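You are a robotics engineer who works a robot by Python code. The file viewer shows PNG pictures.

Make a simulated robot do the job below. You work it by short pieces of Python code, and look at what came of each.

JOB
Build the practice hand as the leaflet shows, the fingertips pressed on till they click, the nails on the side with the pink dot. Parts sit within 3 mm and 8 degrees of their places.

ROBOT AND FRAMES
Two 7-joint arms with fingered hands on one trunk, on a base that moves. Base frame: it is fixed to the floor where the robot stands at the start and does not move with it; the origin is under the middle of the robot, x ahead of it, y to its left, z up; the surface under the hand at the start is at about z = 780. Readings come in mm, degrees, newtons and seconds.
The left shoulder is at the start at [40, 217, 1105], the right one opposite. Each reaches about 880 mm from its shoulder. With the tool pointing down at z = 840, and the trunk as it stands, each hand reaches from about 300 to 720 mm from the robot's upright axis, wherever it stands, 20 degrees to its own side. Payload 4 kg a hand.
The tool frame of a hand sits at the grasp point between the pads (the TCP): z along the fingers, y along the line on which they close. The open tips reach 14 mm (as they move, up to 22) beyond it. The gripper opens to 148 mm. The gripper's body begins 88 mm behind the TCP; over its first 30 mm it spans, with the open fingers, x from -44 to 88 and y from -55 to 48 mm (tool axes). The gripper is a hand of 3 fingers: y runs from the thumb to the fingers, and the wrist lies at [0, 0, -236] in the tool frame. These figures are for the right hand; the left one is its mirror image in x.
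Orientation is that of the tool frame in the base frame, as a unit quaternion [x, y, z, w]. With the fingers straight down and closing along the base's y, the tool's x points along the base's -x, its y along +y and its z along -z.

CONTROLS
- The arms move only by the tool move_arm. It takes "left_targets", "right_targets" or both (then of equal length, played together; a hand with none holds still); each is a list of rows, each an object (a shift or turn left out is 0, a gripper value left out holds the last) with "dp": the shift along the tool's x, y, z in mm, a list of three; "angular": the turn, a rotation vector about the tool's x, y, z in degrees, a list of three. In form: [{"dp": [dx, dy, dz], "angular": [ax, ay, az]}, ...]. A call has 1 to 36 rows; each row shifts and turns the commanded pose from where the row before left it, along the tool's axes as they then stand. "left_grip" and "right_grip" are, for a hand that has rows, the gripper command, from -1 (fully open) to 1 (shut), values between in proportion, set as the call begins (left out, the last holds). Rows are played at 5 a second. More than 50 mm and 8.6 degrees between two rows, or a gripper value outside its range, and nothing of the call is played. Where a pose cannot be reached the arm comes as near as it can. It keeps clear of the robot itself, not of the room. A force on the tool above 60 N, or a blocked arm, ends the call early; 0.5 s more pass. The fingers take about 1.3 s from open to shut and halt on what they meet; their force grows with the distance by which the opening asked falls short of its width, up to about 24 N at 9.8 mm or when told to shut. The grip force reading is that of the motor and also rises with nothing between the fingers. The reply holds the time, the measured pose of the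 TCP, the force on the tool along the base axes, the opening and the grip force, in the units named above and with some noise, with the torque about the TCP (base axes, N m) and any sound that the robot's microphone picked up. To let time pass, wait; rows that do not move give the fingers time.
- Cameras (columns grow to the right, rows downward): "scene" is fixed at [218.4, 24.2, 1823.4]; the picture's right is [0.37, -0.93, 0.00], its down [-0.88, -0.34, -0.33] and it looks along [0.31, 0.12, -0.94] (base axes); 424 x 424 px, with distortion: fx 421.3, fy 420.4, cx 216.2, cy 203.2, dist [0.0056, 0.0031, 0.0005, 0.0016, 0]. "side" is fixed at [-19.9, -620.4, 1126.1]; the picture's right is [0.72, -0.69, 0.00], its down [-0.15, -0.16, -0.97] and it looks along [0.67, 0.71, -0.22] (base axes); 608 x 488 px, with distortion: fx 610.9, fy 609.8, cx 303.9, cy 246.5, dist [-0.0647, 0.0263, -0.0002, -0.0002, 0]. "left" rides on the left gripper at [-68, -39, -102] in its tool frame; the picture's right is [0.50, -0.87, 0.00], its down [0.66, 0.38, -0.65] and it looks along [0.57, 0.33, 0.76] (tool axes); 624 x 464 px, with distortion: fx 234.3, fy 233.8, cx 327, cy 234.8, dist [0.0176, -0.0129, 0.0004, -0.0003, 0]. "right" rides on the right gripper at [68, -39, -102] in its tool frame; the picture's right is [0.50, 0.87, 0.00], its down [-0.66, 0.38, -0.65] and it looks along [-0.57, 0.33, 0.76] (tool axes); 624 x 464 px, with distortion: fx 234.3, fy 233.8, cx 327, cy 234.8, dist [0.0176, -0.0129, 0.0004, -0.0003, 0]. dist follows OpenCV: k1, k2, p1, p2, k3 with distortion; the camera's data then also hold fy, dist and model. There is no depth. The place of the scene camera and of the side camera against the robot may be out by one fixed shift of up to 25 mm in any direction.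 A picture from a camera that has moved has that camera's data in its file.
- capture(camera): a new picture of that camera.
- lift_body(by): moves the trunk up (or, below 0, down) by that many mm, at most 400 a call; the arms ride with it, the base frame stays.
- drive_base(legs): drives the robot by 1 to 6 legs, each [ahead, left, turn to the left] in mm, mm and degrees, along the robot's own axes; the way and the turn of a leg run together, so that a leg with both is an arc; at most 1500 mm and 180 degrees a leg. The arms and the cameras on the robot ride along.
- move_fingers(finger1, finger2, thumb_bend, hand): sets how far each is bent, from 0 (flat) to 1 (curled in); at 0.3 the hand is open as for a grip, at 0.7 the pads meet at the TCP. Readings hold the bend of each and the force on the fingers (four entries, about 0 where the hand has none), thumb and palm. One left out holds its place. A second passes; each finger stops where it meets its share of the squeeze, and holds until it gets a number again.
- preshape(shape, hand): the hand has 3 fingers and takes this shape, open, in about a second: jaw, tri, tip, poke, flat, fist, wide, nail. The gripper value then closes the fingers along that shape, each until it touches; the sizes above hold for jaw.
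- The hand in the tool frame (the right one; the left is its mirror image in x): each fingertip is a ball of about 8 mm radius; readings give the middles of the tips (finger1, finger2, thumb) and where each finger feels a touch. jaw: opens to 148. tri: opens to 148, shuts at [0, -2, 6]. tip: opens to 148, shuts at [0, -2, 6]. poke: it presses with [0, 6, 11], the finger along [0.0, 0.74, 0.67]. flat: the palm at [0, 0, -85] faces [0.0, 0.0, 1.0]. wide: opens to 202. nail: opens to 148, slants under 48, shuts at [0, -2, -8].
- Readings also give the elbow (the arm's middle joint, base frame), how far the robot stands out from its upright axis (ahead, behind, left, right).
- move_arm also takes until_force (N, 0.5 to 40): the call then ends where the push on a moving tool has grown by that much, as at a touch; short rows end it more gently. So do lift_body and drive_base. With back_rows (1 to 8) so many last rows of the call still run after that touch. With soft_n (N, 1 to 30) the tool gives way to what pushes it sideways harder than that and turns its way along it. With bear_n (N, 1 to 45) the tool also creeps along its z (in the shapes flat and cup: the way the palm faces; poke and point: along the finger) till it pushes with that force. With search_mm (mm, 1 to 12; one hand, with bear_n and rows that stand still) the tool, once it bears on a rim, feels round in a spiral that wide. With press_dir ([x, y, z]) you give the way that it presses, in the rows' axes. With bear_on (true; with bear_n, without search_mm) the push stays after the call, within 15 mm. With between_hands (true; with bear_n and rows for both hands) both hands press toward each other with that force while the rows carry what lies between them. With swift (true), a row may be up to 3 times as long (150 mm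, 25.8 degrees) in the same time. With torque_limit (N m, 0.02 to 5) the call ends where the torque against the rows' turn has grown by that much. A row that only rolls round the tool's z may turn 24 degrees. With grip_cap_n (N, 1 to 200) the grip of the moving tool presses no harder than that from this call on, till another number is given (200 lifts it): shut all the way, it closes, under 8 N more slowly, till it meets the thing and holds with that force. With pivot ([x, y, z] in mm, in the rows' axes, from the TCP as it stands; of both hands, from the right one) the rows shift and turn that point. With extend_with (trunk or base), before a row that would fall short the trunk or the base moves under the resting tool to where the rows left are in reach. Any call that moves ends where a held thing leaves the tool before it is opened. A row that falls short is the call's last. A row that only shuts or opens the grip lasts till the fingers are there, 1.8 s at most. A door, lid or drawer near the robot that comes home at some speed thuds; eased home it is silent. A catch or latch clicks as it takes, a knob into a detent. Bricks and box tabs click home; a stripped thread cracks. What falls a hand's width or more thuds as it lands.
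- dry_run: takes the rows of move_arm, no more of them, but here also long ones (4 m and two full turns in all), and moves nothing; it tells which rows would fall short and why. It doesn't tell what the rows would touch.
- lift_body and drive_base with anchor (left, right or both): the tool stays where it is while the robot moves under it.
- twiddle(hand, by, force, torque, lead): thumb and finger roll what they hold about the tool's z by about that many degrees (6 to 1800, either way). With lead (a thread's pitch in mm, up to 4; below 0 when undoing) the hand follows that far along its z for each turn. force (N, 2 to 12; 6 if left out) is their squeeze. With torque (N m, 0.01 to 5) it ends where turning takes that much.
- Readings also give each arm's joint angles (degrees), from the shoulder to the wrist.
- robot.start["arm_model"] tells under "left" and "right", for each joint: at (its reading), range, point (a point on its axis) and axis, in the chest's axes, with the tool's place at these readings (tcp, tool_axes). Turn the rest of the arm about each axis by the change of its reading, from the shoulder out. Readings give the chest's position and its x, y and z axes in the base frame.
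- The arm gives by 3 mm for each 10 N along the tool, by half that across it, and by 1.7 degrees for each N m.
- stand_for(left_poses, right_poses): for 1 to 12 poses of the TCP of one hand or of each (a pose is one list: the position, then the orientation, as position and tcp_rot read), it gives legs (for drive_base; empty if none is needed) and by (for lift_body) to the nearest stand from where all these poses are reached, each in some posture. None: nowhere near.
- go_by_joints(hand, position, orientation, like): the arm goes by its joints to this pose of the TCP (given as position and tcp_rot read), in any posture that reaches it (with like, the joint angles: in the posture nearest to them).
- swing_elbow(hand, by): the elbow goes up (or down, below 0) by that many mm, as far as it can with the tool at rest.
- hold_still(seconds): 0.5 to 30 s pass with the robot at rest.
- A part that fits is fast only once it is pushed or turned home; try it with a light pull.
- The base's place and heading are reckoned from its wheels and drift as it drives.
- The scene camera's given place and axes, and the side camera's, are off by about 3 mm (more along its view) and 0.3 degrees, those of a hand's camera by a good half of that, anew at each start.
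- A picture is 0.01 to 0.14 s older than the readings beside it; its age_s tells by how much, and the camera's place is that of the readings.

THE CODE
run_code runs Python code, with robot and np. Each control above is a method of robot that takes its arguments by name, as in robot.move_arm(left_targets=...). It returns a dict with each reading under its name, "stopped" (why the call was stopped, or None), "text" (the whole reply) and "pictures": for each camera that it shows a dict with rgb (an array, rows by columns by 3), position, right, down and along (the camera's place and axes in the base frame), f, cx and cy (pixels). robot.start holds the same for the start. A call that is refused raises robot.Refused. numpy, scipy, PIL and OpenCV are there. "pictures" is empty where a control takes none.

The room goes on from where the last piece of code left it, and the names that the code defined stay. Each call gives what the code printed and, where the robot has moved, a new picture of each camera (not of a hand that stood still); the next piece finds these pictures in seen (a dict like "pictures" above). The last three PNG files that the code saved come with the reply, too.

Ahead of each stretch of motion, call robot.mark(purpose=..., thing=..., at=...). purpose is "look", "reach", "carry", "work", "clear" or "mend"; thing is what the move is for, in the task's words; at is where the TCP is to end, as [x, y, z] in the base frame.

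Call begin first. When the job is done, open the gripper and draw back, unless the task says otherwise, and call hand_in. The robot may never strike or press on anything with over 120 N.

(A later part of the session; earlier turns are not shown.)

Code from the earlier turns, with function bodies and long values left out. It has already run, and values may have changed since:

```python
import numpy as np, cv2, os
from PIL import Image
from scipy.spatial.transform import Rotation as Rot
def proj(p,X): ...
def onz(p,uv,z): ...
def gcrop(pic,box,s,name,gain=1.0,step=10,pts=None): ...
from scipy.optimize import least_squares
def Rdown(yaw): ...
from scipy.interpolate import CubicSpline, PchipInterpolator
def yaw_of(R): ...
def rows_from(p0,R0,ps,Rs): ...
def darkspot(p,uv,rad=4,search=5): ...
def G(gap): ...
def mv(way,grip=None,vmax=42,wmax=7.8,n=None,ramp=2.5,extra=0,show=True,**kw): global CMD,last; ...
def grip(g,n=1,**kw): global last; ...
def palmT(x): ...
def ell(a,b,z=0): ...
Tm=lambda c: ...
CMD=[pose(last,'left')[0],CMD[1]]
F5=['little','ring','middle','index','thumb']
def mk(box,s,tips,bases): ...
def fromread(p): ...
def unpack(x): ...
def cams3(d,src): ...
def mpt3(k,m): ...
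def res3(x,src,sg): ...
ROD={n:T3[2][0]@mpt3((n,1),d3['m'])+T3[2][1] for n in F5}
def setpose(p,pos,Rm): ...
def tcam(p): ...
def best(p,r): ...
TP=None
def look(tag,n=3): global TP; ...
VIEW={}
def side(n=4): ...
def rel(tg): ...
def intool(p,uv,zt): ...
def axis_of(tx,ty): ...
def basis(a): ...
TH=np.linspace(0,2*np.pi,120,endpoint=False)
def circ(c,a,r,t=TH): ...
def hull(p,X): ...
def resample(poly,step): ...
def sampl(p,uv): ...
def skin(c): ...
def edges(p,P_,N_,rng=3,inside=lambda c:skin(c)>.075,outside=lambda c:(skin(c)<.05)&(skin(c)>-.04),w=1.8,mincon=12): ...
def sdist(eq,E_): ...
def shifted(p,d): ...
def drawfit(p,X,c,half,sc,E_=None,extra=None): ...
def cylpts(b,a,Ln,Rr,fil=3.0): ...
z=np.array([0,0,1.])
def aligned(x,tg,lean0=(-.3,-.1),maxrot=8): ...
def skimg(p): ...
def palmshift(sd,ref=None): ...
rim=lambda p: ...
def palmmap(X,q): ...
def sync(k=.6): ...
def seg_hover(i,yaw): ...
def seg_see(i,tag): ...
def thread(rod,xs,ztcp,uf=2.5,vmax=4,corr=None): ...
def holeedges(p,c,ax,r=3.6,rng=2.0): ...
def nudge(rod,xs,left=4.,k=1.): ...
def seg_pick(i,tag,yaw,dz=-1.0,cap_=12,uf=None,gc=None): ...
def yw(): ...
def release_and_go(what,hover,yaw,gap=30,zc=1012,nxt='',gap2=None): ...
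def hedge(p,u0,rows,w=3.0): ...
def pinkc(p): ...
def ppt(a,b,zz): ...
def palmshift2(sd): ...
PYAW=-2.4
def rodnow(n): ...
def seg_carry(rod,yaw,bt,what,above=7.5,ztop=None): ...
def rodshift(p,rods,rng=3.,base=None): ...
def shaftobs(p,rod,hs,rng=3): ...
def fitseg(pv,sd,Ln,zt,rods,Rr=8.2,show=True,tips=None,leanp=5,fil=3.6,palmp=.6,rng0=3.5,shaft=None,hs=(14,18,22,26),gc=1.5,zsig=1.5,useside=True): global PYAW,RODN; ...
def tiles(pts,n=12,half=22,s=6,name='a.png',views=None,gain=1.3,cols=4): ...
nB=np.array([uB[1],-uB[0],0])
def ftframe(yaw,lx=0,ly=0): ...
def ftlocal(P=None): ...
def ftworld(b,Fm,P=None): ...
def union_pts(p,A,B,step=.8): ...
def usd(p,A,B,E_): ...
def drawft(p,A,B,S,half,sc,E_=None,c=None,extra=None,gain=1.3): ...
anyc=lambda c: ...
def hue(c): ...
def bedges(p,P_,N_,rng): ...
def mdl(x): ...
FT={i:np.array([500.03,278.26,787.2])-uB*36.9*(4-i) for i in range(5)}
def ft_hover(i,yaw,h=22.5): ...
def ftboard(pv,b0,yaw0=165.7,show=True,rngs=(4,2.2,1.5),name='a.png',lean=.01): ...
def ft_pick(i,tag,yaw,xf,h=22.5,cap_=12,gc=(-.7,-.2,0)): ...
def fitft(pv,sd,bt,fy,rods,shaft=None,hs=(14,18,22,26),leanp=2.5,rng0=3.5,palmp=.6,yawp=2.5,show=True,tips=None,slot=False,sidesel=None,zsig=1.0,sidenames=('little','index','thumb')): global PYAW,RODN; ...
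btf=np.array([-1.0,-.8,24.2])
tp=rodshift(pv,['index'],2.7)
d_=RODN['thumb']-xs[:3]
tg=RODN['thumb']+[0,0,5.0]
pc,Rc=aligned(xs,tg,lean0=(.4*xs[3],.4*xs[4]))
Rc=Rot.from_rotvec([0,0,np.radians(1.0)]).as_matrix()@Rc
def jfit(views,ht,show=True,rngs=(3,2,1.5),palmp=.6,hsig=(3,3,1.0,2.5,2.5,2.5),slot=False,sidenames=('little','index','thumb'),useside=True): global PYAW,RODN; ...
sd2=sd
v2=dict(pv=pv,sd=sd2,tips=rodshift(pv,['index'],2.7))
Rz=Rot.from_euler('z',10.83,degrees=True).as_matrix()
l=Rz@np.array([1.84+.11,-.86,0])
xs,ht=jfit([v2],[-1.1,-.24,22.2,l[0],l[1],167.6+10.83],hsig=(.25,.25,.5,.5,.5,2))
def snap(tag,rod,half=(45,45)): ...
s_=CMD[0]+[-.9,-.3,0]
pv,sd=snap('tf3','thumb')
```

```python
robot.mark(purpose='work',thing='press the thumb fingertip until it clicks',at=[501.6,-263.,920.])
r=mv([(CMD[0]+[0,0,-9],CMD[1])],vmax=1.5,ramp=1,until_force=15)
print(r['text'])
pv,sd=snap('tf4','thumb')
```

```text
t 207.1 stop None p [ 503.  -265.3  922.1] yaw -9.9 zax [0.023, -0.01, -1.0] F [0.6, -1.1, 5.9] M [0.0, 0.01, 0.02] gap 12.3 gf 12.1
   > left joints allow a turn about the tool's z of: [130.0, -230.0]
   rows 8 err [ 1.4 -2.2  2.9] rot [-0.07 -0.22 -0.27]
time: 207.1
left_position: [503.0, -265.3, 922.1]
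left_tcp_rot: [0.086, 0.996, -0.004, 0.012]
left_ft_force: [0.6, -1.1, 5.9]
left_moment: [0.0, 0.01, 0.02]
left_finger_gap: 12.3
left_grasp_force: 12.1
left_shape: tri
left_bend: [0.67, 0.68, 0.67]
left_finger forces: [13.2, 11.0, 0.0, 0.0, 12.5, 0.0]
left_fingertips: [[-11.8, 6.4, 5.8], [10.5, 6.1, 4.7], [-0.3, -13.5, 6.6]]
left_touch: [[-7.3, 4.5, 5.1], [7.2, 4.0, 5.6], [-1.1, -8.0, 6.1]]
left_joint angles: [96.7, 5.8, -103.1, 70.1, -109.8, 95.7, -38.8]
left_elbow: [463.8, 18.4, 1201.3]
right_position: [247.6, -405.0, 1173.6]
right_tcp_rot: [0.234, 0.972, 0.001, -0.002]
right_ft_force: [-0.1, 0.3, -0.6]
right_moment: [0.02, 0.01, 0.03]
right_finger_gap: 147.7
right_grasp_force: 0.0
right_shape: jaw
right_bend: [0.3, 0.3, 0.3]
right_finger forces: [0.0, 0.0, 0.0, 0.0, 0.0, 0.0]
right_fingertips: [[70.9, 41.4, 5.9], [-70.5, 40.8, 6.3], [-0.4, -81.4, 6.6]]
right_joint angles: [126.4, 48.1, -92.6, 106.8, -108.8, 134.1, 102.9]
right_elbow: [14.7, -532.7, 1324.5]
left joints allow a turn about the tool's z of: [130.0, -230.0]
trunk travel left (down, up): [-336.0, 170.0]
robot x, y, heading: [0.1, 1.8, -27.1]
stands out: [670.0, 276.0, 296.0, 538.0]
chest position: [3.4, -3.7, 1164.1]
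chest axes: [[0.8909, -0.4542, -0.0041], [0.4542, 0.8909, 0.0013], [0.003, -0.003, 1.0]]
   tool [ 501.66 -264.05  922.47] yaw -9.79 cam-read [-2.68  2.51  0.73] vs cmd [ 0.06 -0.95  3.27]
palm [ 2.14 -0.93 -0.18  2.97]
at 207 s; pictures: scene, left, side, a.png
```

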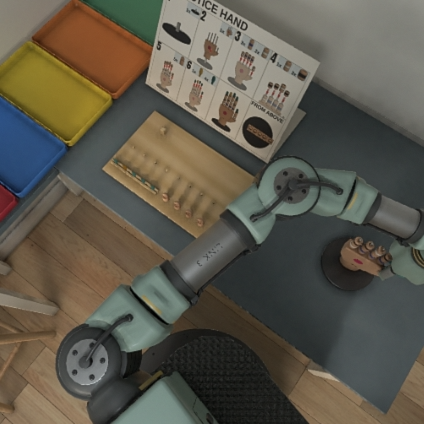

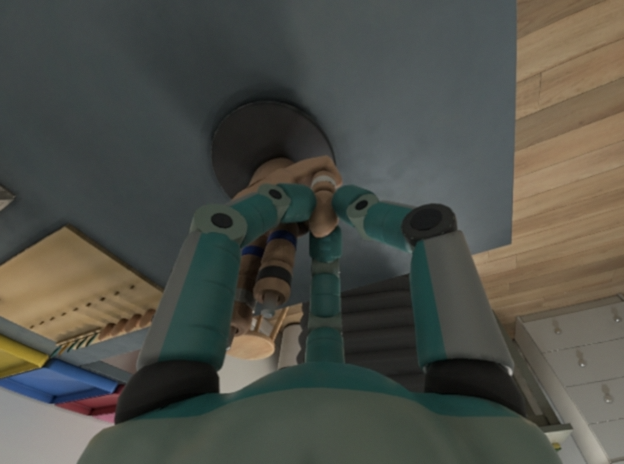

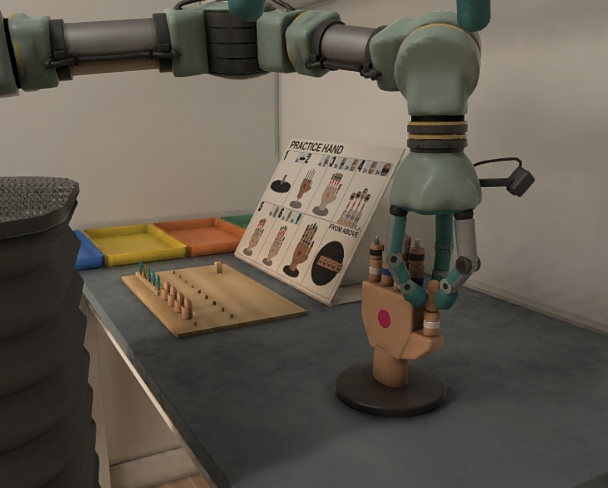

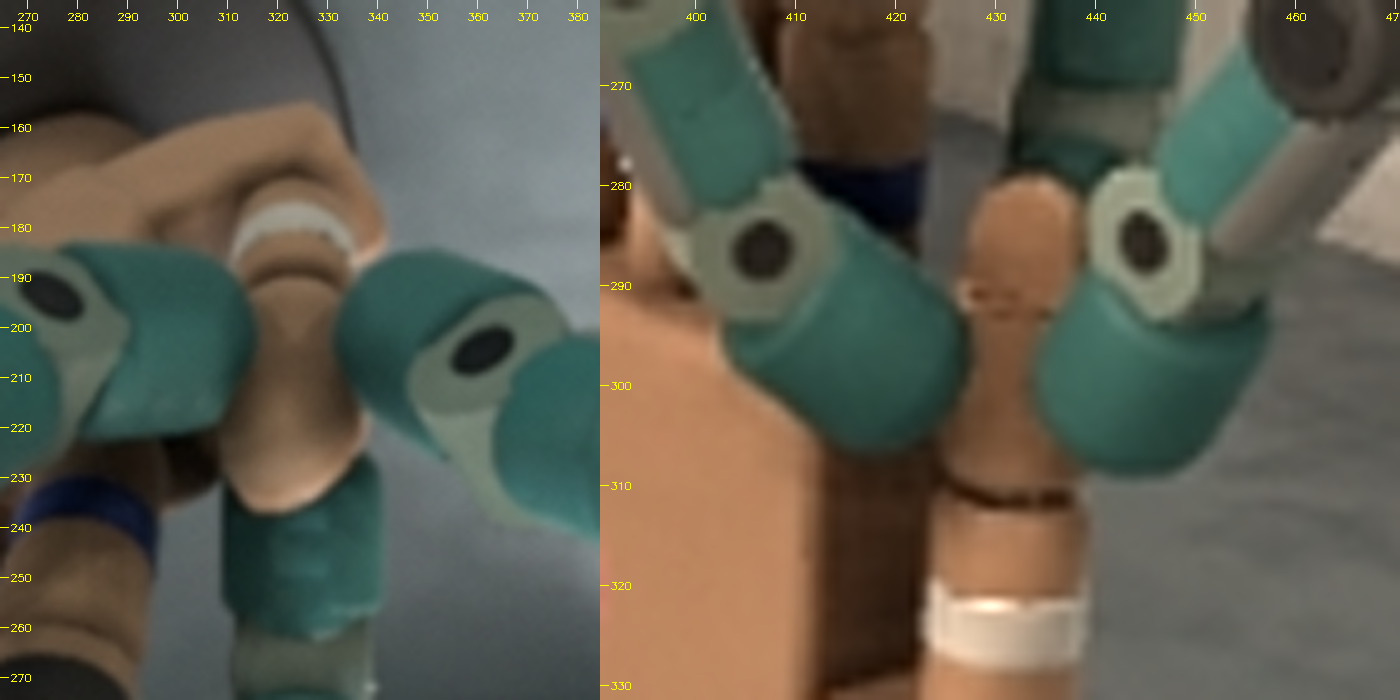

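```python
r=mv([(CMD[0]+[0,0,-5],CMD[1])],vmax=1.0,ramp=1,until_force=12)
print([k for k in r if not k.startswith(('left','right'))], r['left_finger forces'], r['left_touch'])
pv,sd=snap('tf5','thumb')
```

```text
t 208.8 stop None p [ 502.2 -264.5  919.9] yaw -9.9 zax [0.023, -0.012, -1.0] F [0.2, -0.8, 9.4] M [0.03, -0.01, -0.04] gap 12.8 gf 12.0
   > left joints allow a turn about the tool's z of: [130.0, -230.0]
   > heard: snap
   rows 7 err [ 0.6 -1.4  5.7] rot [-0.19 -0.21 -0.27]
['stopped', 'text', 'time', 'trunk travel left (down, up)', 'robot x, y, heading', 'stands out', 'chest position', 'chest axes', 'heard', 'pictures'] [13.8, 10.9, 0.0, 0.0, 13.7, 0.0] [[-8.1, 4.5, 3.9], [6.5, 4.1, 5.6], [-1.0, -7.8, 5.3]]
   tool [ 502.27 -264.43  919.88] yaw -9.84 cam-read [ 0.13  0.13 -0.03] vs cmd [ 0.67 -1.33  5.68]
palm [ 2.54 -1.14 -0.2   3.3 ]
at 209 s; pictures: scene, side, a.png
```

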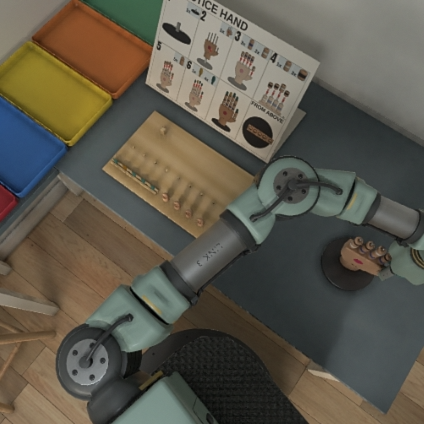

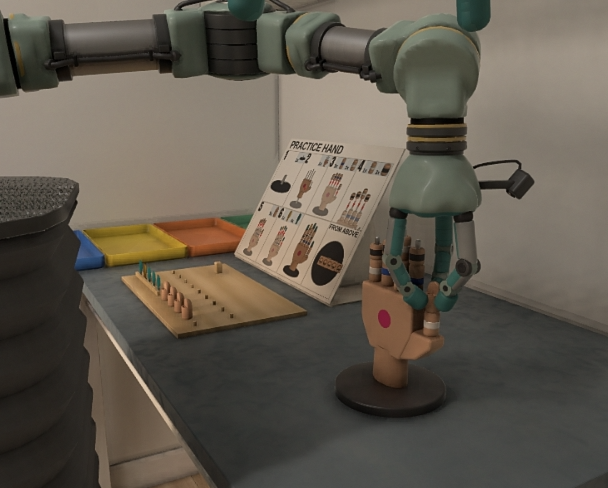

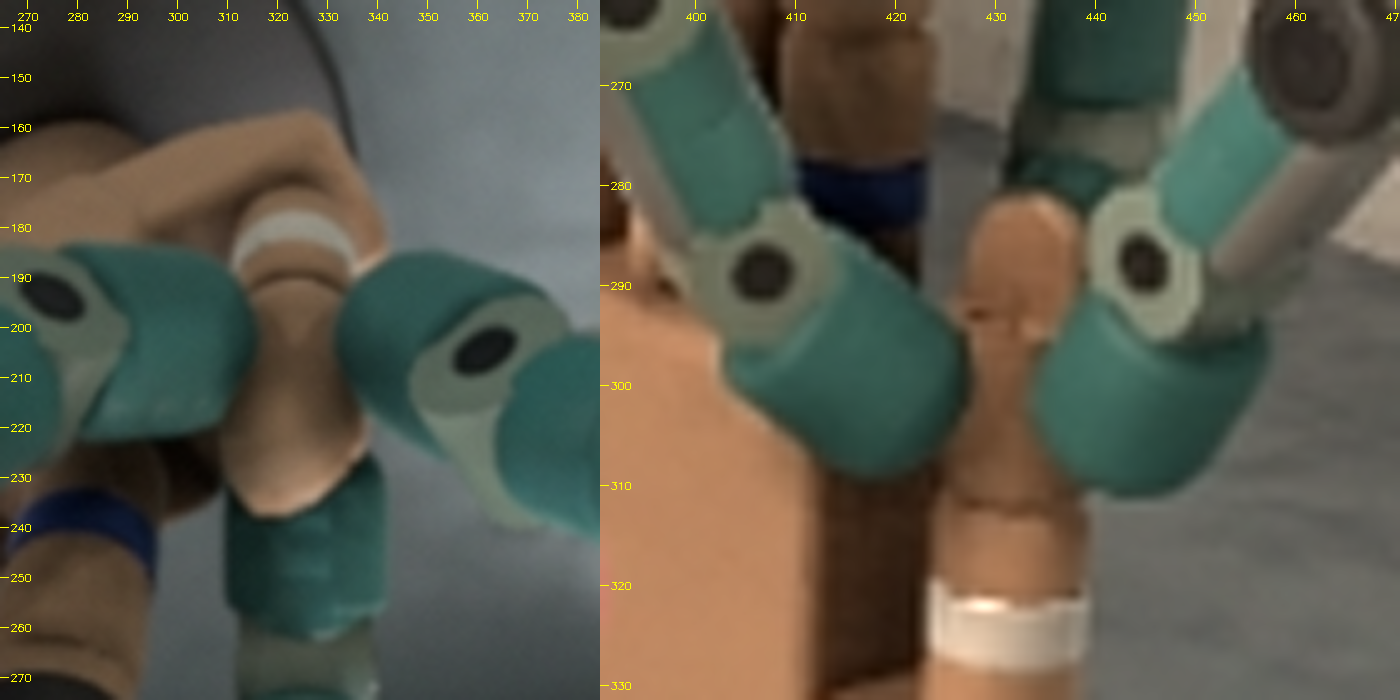

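```python
def plan(p0,R0,way,vmax=42,wmax=7.8,n=None,ramp=2.5):
    Ps=np.array([p0]+[np.array(w[0],float) for w in way]); Rs=[R0]+[w[1] for w in way]
    rv=[np.zeros(3)]
    for R in Rs[1:]:
        v=np.degrees(Rot.from_matrix(R@R0.T).as_rotvec())
        if np.linalg.norm(v-rv[-1])>185: v=v-360*v/np.linalg.norm(v)
        rv.append(v)
    rv=np.array(rv)
    d=np.maximum(np.linalg.norm(np.diff(Ps,axis=0),axis=1)/vmax,np.linalg.norm(np.diff(rv,axis=0),axis=1)/wmax)+1e-6
    s=np.r_[0,np.cumsum(d**0.75)]
    f=PchipInterpolator(s,np.c_[Ps,rv]); ss=np.linspace(0,s[-1],600); Y=f(ss)
    c=np.r_[0,np.cumsum(np.maximum(np.linalg.norm(np.diff(Y[:,:3],axis=0),axis=1)/vmax,np.linalg.norm(np.diff(Y[:,3:],axis=0),axis=1)/wmax)+1e-9)]
    def prof(N):
        k=np.arange(N)+.5; return np.minimum(1,np.minimum(k,N-k)/ramp)
    N=1
    while prof(N).sum()<c[-1]: N+=1
    if n: N=max(N,n)
    u=np.cumsum(prof(N));u=u/u[-1]*c[-1]
    Y=f(np.interp(u,c,ss))
    return Y[:,:3],[Rot.from_rotvec(np.radians(v)).as_matrix()@R0 for v in Y[:,3:]]
def leave(what,hover,yaw,zc,nxt,dry=False,gap2=None,far=None):
    s_=CMD[0].copy(); y0=yw(); up=np.array([s_[0],s_[1],max(zc,s_[2]+12)]); hv=np.array(hover,float)
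    dr=hv-up; dr[2]=0; dr/=np.linalg.norm(dr); far=far or max(85,-150-s_[1]+20)
    way=[(up,Rdown(y0)),(up+dr*far+[0,0,10],Rdown(y0+(yaw-y0)*.28)),((up+dr*far+hv-dr*45)/2+[0,0,35],Rdown(y0+(yaw-y0)*.6)),(hv-dr*45+[0,0,55],Rdown(y0+(yaw-y0)*.92)),(hv,Rdown(yaw))]
    if dry:
        ps,Rs=plan(CMD[0],CMD[1],way,46,8.2,None,3); rows=rows_from(CMD[0],CMD[1],ps,Rs)
        print(len(rows),[ (np.round(p).tolist(),round(yaw_of(R))) for p,R in zip(ps,Rs)]); print(robot.dry_run(left_targets=rows)['text']); return
    robot.mark(purpose='reach',thing=nxt,at=[float(v) for v in hover])
    return mv(way,vmax=46,wmax=8.2,ramp=3,grip=None if gap2 is None else G(gap2))
def unload(what,dz,gap=27):
    robot.mark(purpose='clear',thing=what,at=[float(CMD[0][0]),float(CMD[0][1]),float(CMD[0][2]+dz)])
    mv([(CMD[0]+[0,0,dz],CMD[1])],vmax=3,ramp=1); grip(G(gap))
unload('fingertip on the thumb',6.2,gap=26)
pv,sd=snap('tf6','thumb')
leave('fingertip on the thumb',ft_hover(4,190.5,24.2),190.5,1012,'fingertip for the middle finger',dry=True)
```

```text
t 210.9 stop None p [ 502.5 -262.5  922.3] yaw -9.8 zax [0.019, -0.01, -1.0] F [-0.6, 0.9, -1.6] M [0.04, 0.0, -0.02] gap 13.3 gf 11.9
   > left joints allow a turn about the tool's z of: [130.0, -230.0]
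   rows 4 err [0.9 0.6 1.9] rot [-0.05  0.01 -0.16]
t 212.0 stop None p [ 502.4 -263.   922.8] yaw -9.9 zax [0.021, -0.01, -1.0] F [-0.2, -0.1, 0.3] M [0.03, -0.01, 0.0] gap 25.5 gf 0.0
   > left joints allow a turn about the tool's z of: [130.0, -230.0]
   tips [[-17.8, 10.3, 6.0], [17.3, 10.1, 6.2], [-0.5, -19.9, 5.9]] ff [0.0, 0.0, 0.0, 0.0, 0.1, 0.1]
   tool [ 502.04 -262.43  923.05] yaw -9.80 cam-read [-0.72  1.14  0.5 ] vs cmd [0.44 0.67 2.65]
palm [ 0.2  -1.46  0.3   3.5 ]
30 [([502.0, -263.0, 928.0], -10), ([502.0, -263.0, 950.0], -10), ([502.0, -263.0, 988.0], -10), ([502.0, -255.0, 1016.0], -6), ([502.0, -236.0, 1018.0], 2), ([502.0, -218.0, 1020.0], 10), ([501.0, -199.0, 1021.0], 18), ([501.0, -180.0, 1021.0], 26), ([501.0, -161.0, 1022.0], 34), ([501.0, -141.0, 1022.0], 42), ([501.0, -120.0, 1022.0], 50), ([501.0, -99.0, 1018.0], 58), ([501.0, -76.0, 1013.0], 66), ([501.0, -53.0, 1005.0], 74), ([501.0, -30.0, 996.0], 82), ([501.0, -7.0, 986.0], 90), ([501.0, 17.0, 976.0], 98), ([501.0, 40.0, 967.0], 106), ([501.0, 63.0, 960.0], 114), ([501.0, 85.0, 953.0], 122), ([501.0, 108.0, 947.0], 130), ([501.0, 131.0, 940.0], 138), ([501.0, 154.0, 934.0], 146), ([501.0, 176.0, 926.0], 154), ([501.0, 199.0, 918.0], 162), ([501.0, 222.0, 906.0], 170), ([501.0, 244.0, 890.0], 178), ([501.0, 263.0, 867.0], -175), ([501.0, 274.0, 850.0], -171), ([501.0, 278.0, 844.0], -170)]
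every row is in reach
left fingertips at the last pose, as now bent (base frame): [[486.0, 265.0, 840.0], [521.0, 271.0, 841.0], [498.0, 298.0, 841.0]]
at 212 s; pictures: scene, left, side, a.png
```

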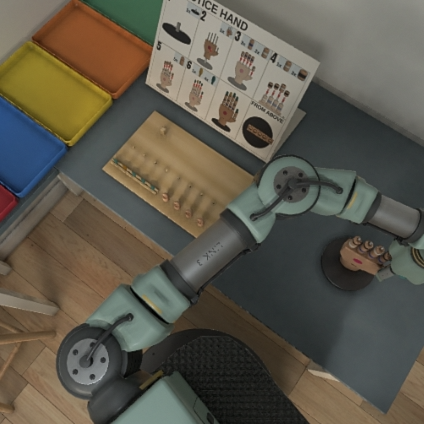

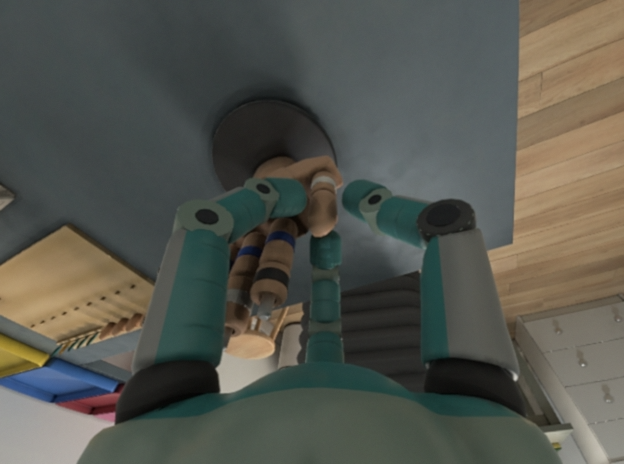

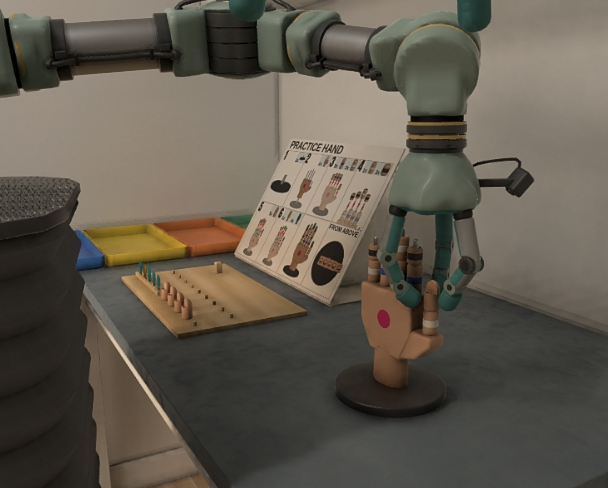

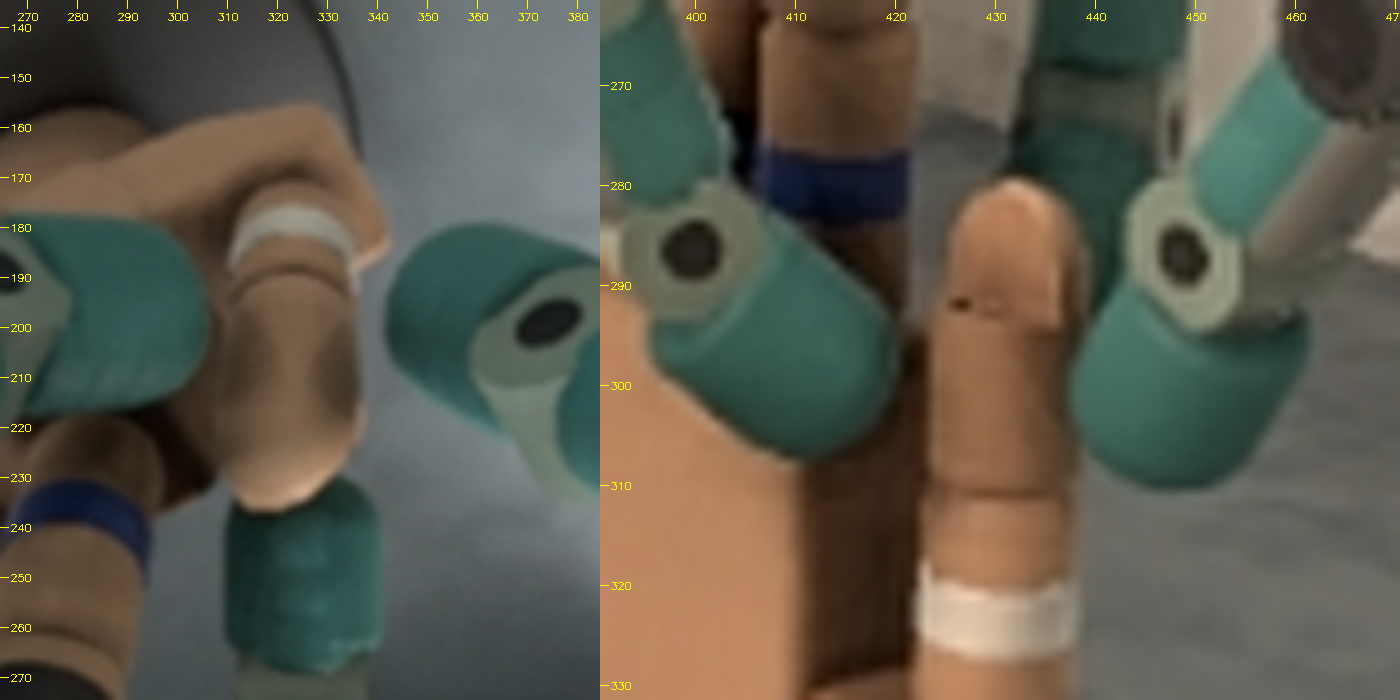

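```python
r=leave('fingertip on the thumb',ft_hover(4,190.5,24.2),190.5,1012,'fingertip for the middle finger')
pv=look('f4_hover',6); xf=ftboard(pv,FT[4])
```

```text
t 219.2 stop None p [501.4 276.1 849.4] yaw -169.3 zax [-0.0, 0.002, -1.0] F [0.5, -0.6, 0.6] M [0.03, -0.01, -0.01] gap 25.7 gf 0.0
   > left joints allow a turn about the tool's z of: [300.0, -40.0]
   rows 30 err [ 0.65 -2.09  5.  ] rot [0.11 0.01 0.17]
   tool [500.63 276.35 849.2 ] yaw -169.30 cam-read [-1.55  0.49 -0.4 ] vs cmd [-0.13 -1.84  4.8 ]
ft [505.06 275.26 773.63 165.33  -0.     0.  ] d [  5.03  -3.   -13.57] n 86 cost 44.7
at 219 s; pictures: scene, left, side, a.png
```

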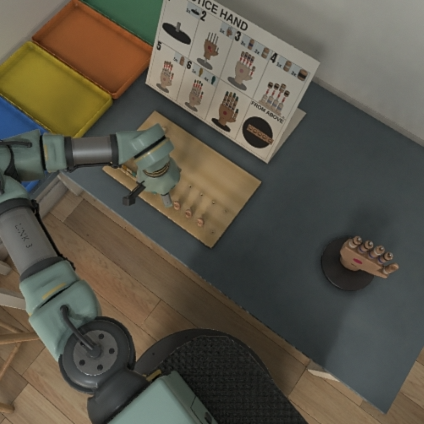

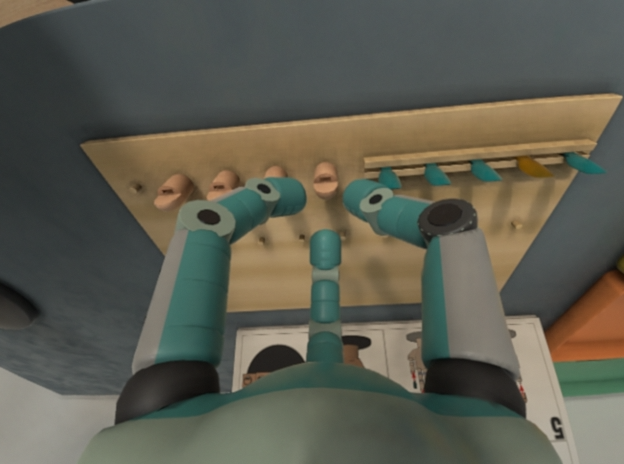

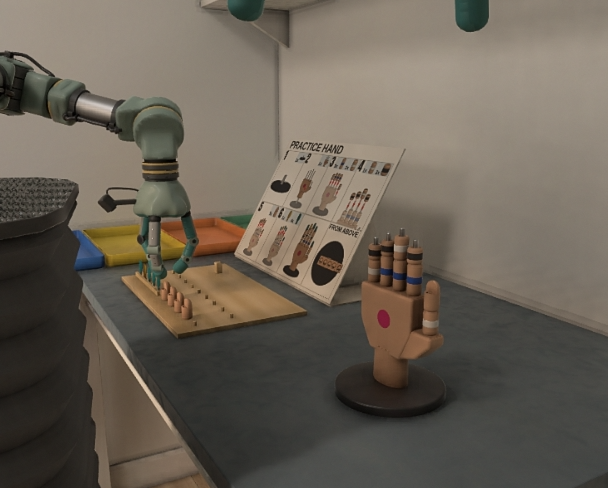

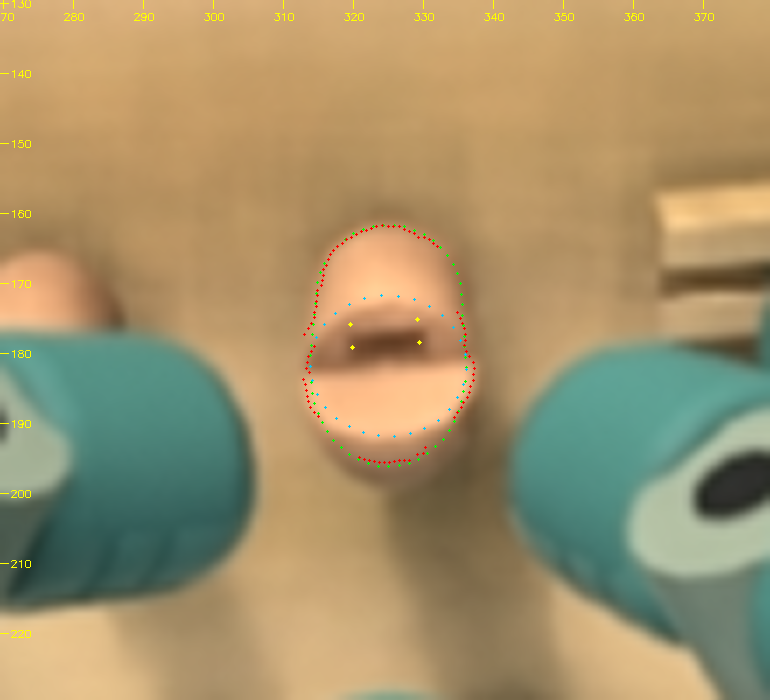

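```python
def slotfit(pv,c0,yaw0=165.7,rngs=(3,1.8,1.3),z=None,show=None):
    """centre and direction of a slot on the level c0[2]"""
    def quad(x):
        f=np.array([np.cos(np.radians(x[2])),np.sin(np.radians(x[2])),0]); s_=np.array([-f[1],f[0],0]); c=np.r_[x[:2],c0[2]]
        return np.array([c+f*i*x[4]/2+s_*j*x[3]/2 for i,j in((1,1),(1,-1),(-1,-1),(-1,1))])
    uv=darkspot(pv,proj(pv,c0),rad=4,search=4); x=np.r_[onz(pv,uv,c0[2])[:2],yaw0,7.1,2.7]
    for rng in rngs:
        E=edges(pv,*resample(proj(pv,quad(x)),.4),rng=rng*.6,w=1.3,inside=anyc,outside=anyc,mincon=14)
        s=least_squares(lambda x:np.r_[sdist(hull(pv,quad(x))[1],E)/.35,(x[2]-yaw0)/10,(x[3]-7.1)/.2,(x[4]-2.7)/.15],x,loss='soft_l1'); x=s.x
    if show:
        c=proj(pv,np.r_[x[:2],c0[2]]).astype(int); gcrop(pv,(c[0]-22,c[1]-22,c[0]+22,c[1]+24),14,show,1.2,pts=np.vstack([proj(pv,quad(x)),E]))
    return x,len(E)
def ft_byslot(pv,i,show='a.png'):
    f=-nB; x,n=slotfit(pv,FT[i]+f*4.08+[0,0,20],show=show); b=np.r_[x[:2],FT[i][2]]-f*4.08; print('piece',i,b,'d',b-FT[i],'slot',x[2:],n); return np.r_[b,x[2]]
xf=ft_byslot(pv,4); ft_byslot(pv,1,show=None)
# nails from this view
gcrop(pv,(355,130,615,200),5,'b.png',1.2);
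```

```text
piece 4 [500.15 277.44 787.2 ] d [ 0.12 -0.82  0.  ] slot [166.21   7.56   3.63] 80
piece 1 [472.91 169.98 787.2 ] d [ 0.6  -1.11  0.  ] slot [166.18   7.39   4.09] 74
at 219 s; pictures: a.png, b.png
```

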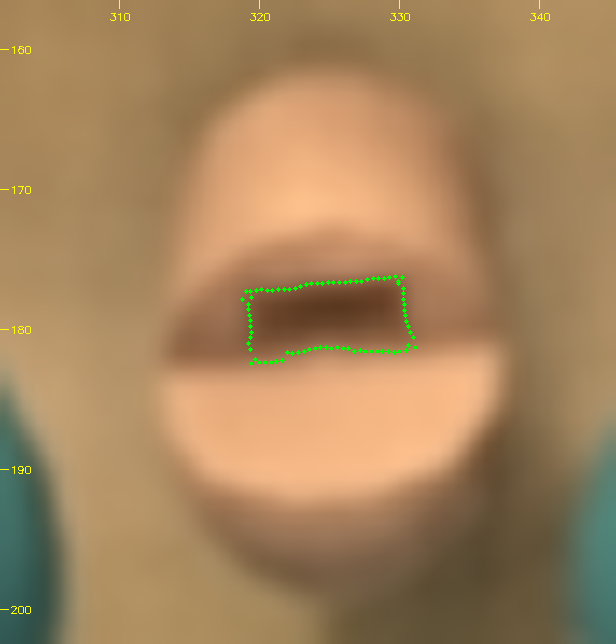

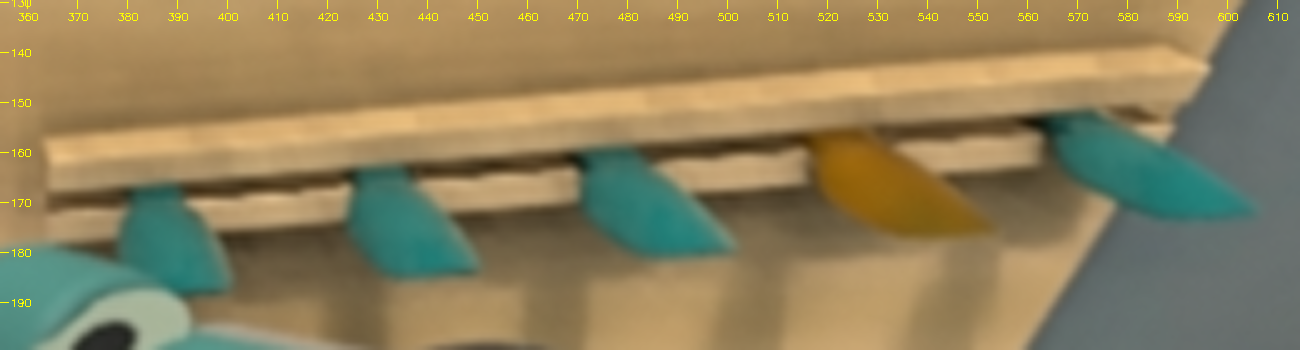

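```python
def ft_pick2(i,tag,yaw,xf,h=24.2,cap_=12,gc=(-.7,-.2,0),front=True):
    X=np.r_[(xf[:2]*.7+FT[i][:2]*.3),FT[i][2]]
    e_=rel(X-Rdown(yaw)@np.array(gc)+[0,0,h])
    r=mv([(e_+[0,0,22],yaw),(e_,yaw)],vmax=5,ramp=2,until_force=3.5)
    p0=look(tag+'_low',4)
    if r['stopped']: gcrop(p0,(220,100,420,300),5,'a.png',1.3); raise RuntimeError('touched on the way down')
    x0=ft_byslot(p0,i,show=None) if front else np.r_[X,165.7]; print('in tool',(x0[:3]-TP[0])@TP[1])
    grip(1.0,grip_cap_n=cap_); p1=look(tag+'_grip',4)
    A,B,S=ftworld(x0[:3],ftframe(165.7))
    Image.fromarray(np.hstack([drawft(p,A,B,S,(45,45),7) for p in(p0,shifted(p1,p0['position']-p1['position']))])).save('a.png')
    return x0
x0=ft_pick2(4,'f4',190.5,xf)
```

```text
t 221.8 stop None p [501.9 279.5 809.4] yaw -169.3 zax [-0.0, 0.002, -1.0] F [0.0, 0.1, -0.1] M [0.0, -0.01, -0.02] gap 25.7 gf 0.1
   > left joints allow a turn about the tool's z of: [300.0, -30.0]
   rows 10 err [0.93 0.04 2.8 ] rot [0.11 0.01 0.17]
   tool [501.98 279.35 810.44] yaw -169.31 cam-read [ 0.15 -0.29  2.09] vs cmd [ 1.01 -0.1   3.84]
piece 4 [500.62 279.23 787.2 ] d [0.59 0.97 0.  ] slot [165.22   7.46   3.16] 68
in tool [-1.35 -0.12 23.25]
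t 223.0 stop None p [501.9 279.3 809. ] yaw -169.1 zax [0.0, 0.0, -1.0] F [-0.6, -0.8, -0.4] M [-0.05, 0.01, 0.03] gap 12.6 gf 8.7
   > left joints allow a turn about the tool's z of: [300.0, -30.0]
   tips [[-11.3, 7.0, 5.8], [11.3, 6.8, 5.9], [0.2, -13.5, 5.3]] ff [8.4, 8.1, 0.1, 0.0, 7.7, 0.0]
   tool [501.96 279.17 810.03] yaw -169.18 cam-read [ 0.11 -0.26  2.05] vs cmd [ 0.99 -0.29  3.42]
at 223 s; pictures: scene, left, side, a.png
```

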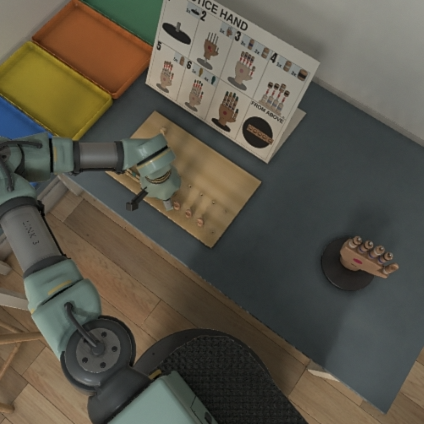

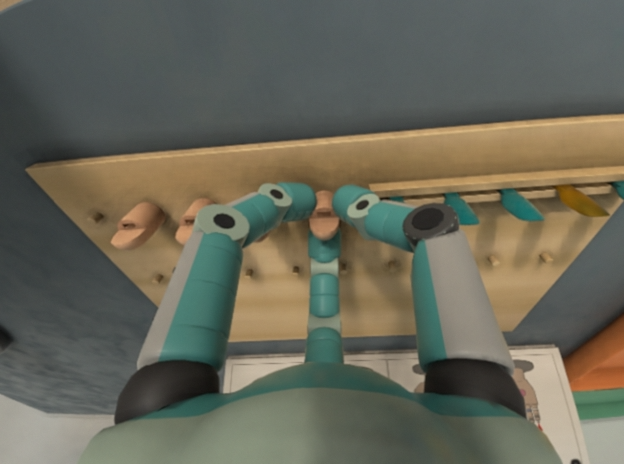

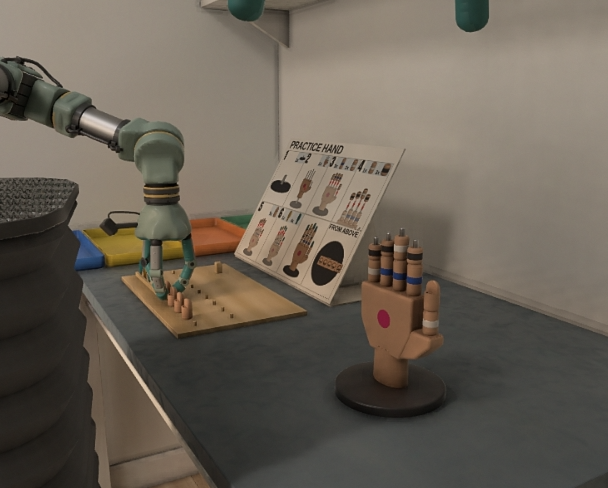

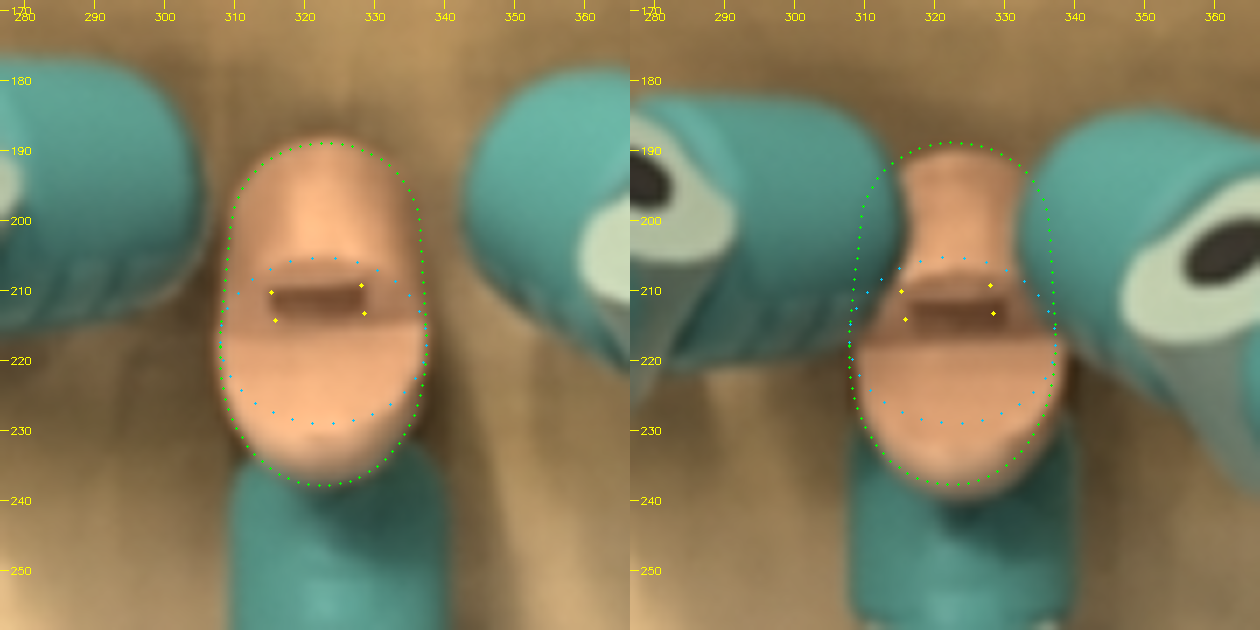

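```python
sync(1.0); btf=np.array([-.8,-.3,21.3])
r=seg_carry('middle',194.8,btf,'fingertip on the middle finger',above=8)
pv=look('mf1'); sd=side()
v1=dict(pv=pv,sd=sd,tips=rodshift(pv,['little','thumb'][:1],2.7),shaft='middle',so=[])
xs,ht=jfit([v1],[-.8,-.3,21.3,0,0,165.5-190.7],slot=True,rngs=(3.5,2,1.5))
print('rod-bottom',RODN['middle']-xs[:3])
gcrop(pv,(260,110,390,260),6,'b.png',1.4,pts=np.vstack([proj(shifted(pv,xs[5:8]),circ(RODN[n],z,3.0,TH[::10])) for n in F5]));
```

```text
t 227.7 stop None p [ 509.7 -210.8 1008.2] yaw -165.2 zax [0.008, 0.001, -1.0] F [-0.6, -0.1, -0.9] M [-0.02, 0.02, -0.01] gap 12.1 gf 12.1
   > left joints allow a turn about the tool's z of: [330.0, -40.0]
   rows 17 err [-2.33  1.47 -1.83] rot [ 0.06 -0.45  0.02]
   tool [ 509.75 -211.2  1008.65] yaw -165.18 cam-read [ 0.1 -0.8  0.9] vs cmd [-2.28  1.06 -1.38]
in hand [ -0.16  -0.15  22.37  -0.16  -0.54 -24.75] shifts [ 0.29 -0.07  0.89] palm [ 0.29 -0.47 -1.3 ] cost 10.6 n [(77, 8, 25)]
bottom [ 510.   -211.16  987.16] lean [-0.38  0.56] yaw 170.1 palm front 170.2 tip res {'little': [0.1, -0.1]}
rod-bottom [ 1.65 -1.56 -6.39]
at 228 s; pictures: scene, left, side, a.png, b.png
```

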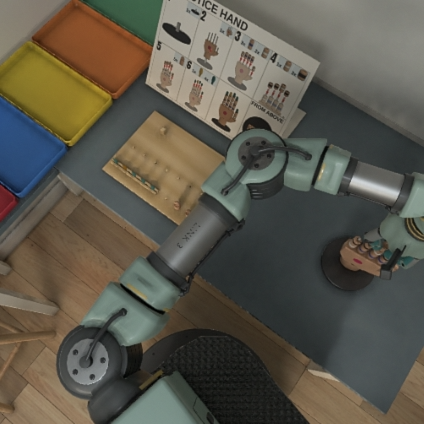

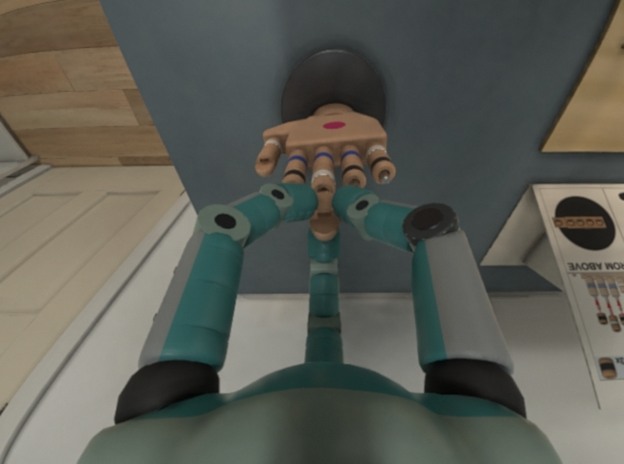

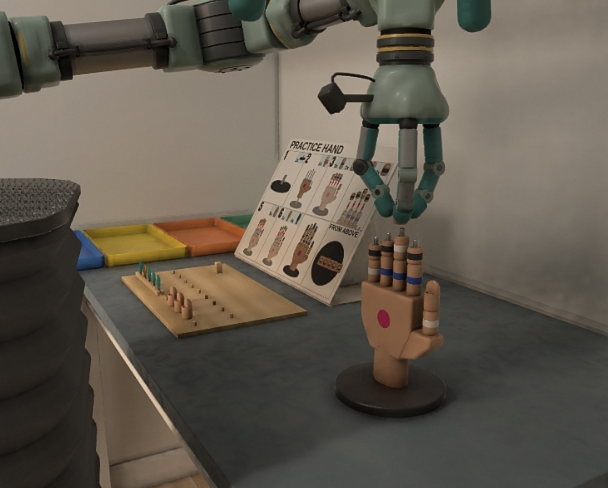

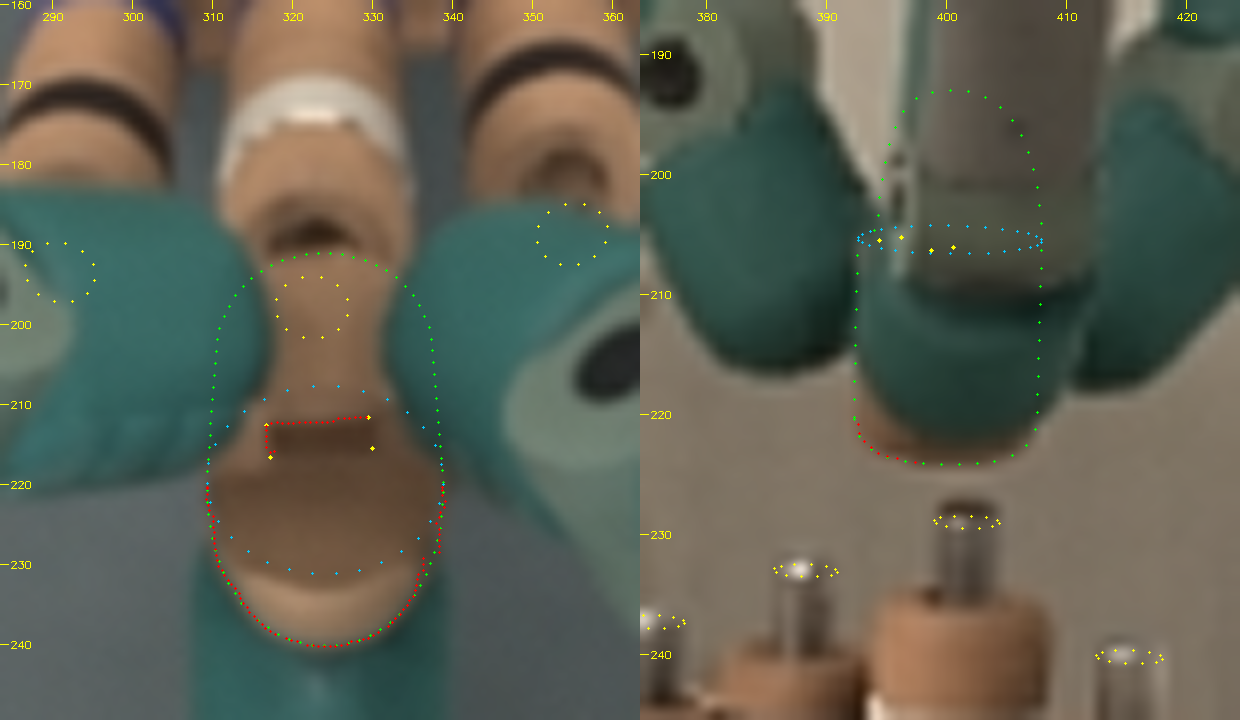

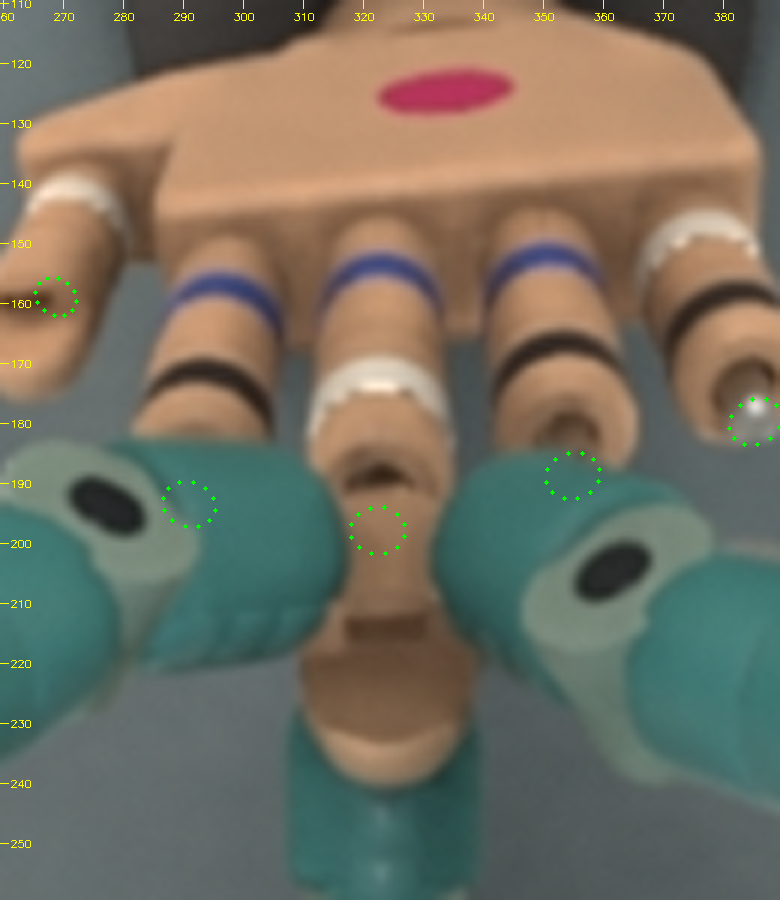

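```python
nudge('middle',xs,left=3.8,k=.9)
pv=look('mf2'); sd=side()
v2=dict(pv=pv,sd=sd,tips=rodshift(pv,['little'],2.7))
xs,ht=jfit([v1,v2],ht,slot=True)
print('rod-bottom',RODN['middle']-xs[:3])
```

```text
t 228.6 stop None p [ 514.7 -213.3 1006.6] yaw -165.2 zax [0.008, 0.001, -1.0] F [0.2, -0.6, -1.0] M [0.05, 0.03, 0.02] gap 12.1 gf 11.9
   > left joints allow a turn about the tool's z of: [330.0, -40.0]
   rows 3 err [ 1.18  0.37 -0.84] rot [ 0.06 -0.45  0.02]
   tool [ 514.22 -213.49 1006.66] yaw -165.15 cam-read [-0.96 -0.39  0.13] vs cmd [ 0.7   0.17 -0.78]
in hand [ -0.38  -0.56  22.32  -0.64   0.31 -24.87] shifts [ 0.37 -0.08  0.88 -0.42  0.5   0.37] palm [ 0.32 -0.42 -1.28] cost 11.3 n [(40, 10, 13), (42, 10, 13)]
bottom [ 513.44 -212.55  984.72] lean [ 0.29 -0.13] yaw 170.0 palm front 170.3 tip res {'little': [-0.1, 0.1]}
rod-bottom [-1.75 -0.12 -3.95]
at 229 s; pictures: scene, left, side, a.png
```

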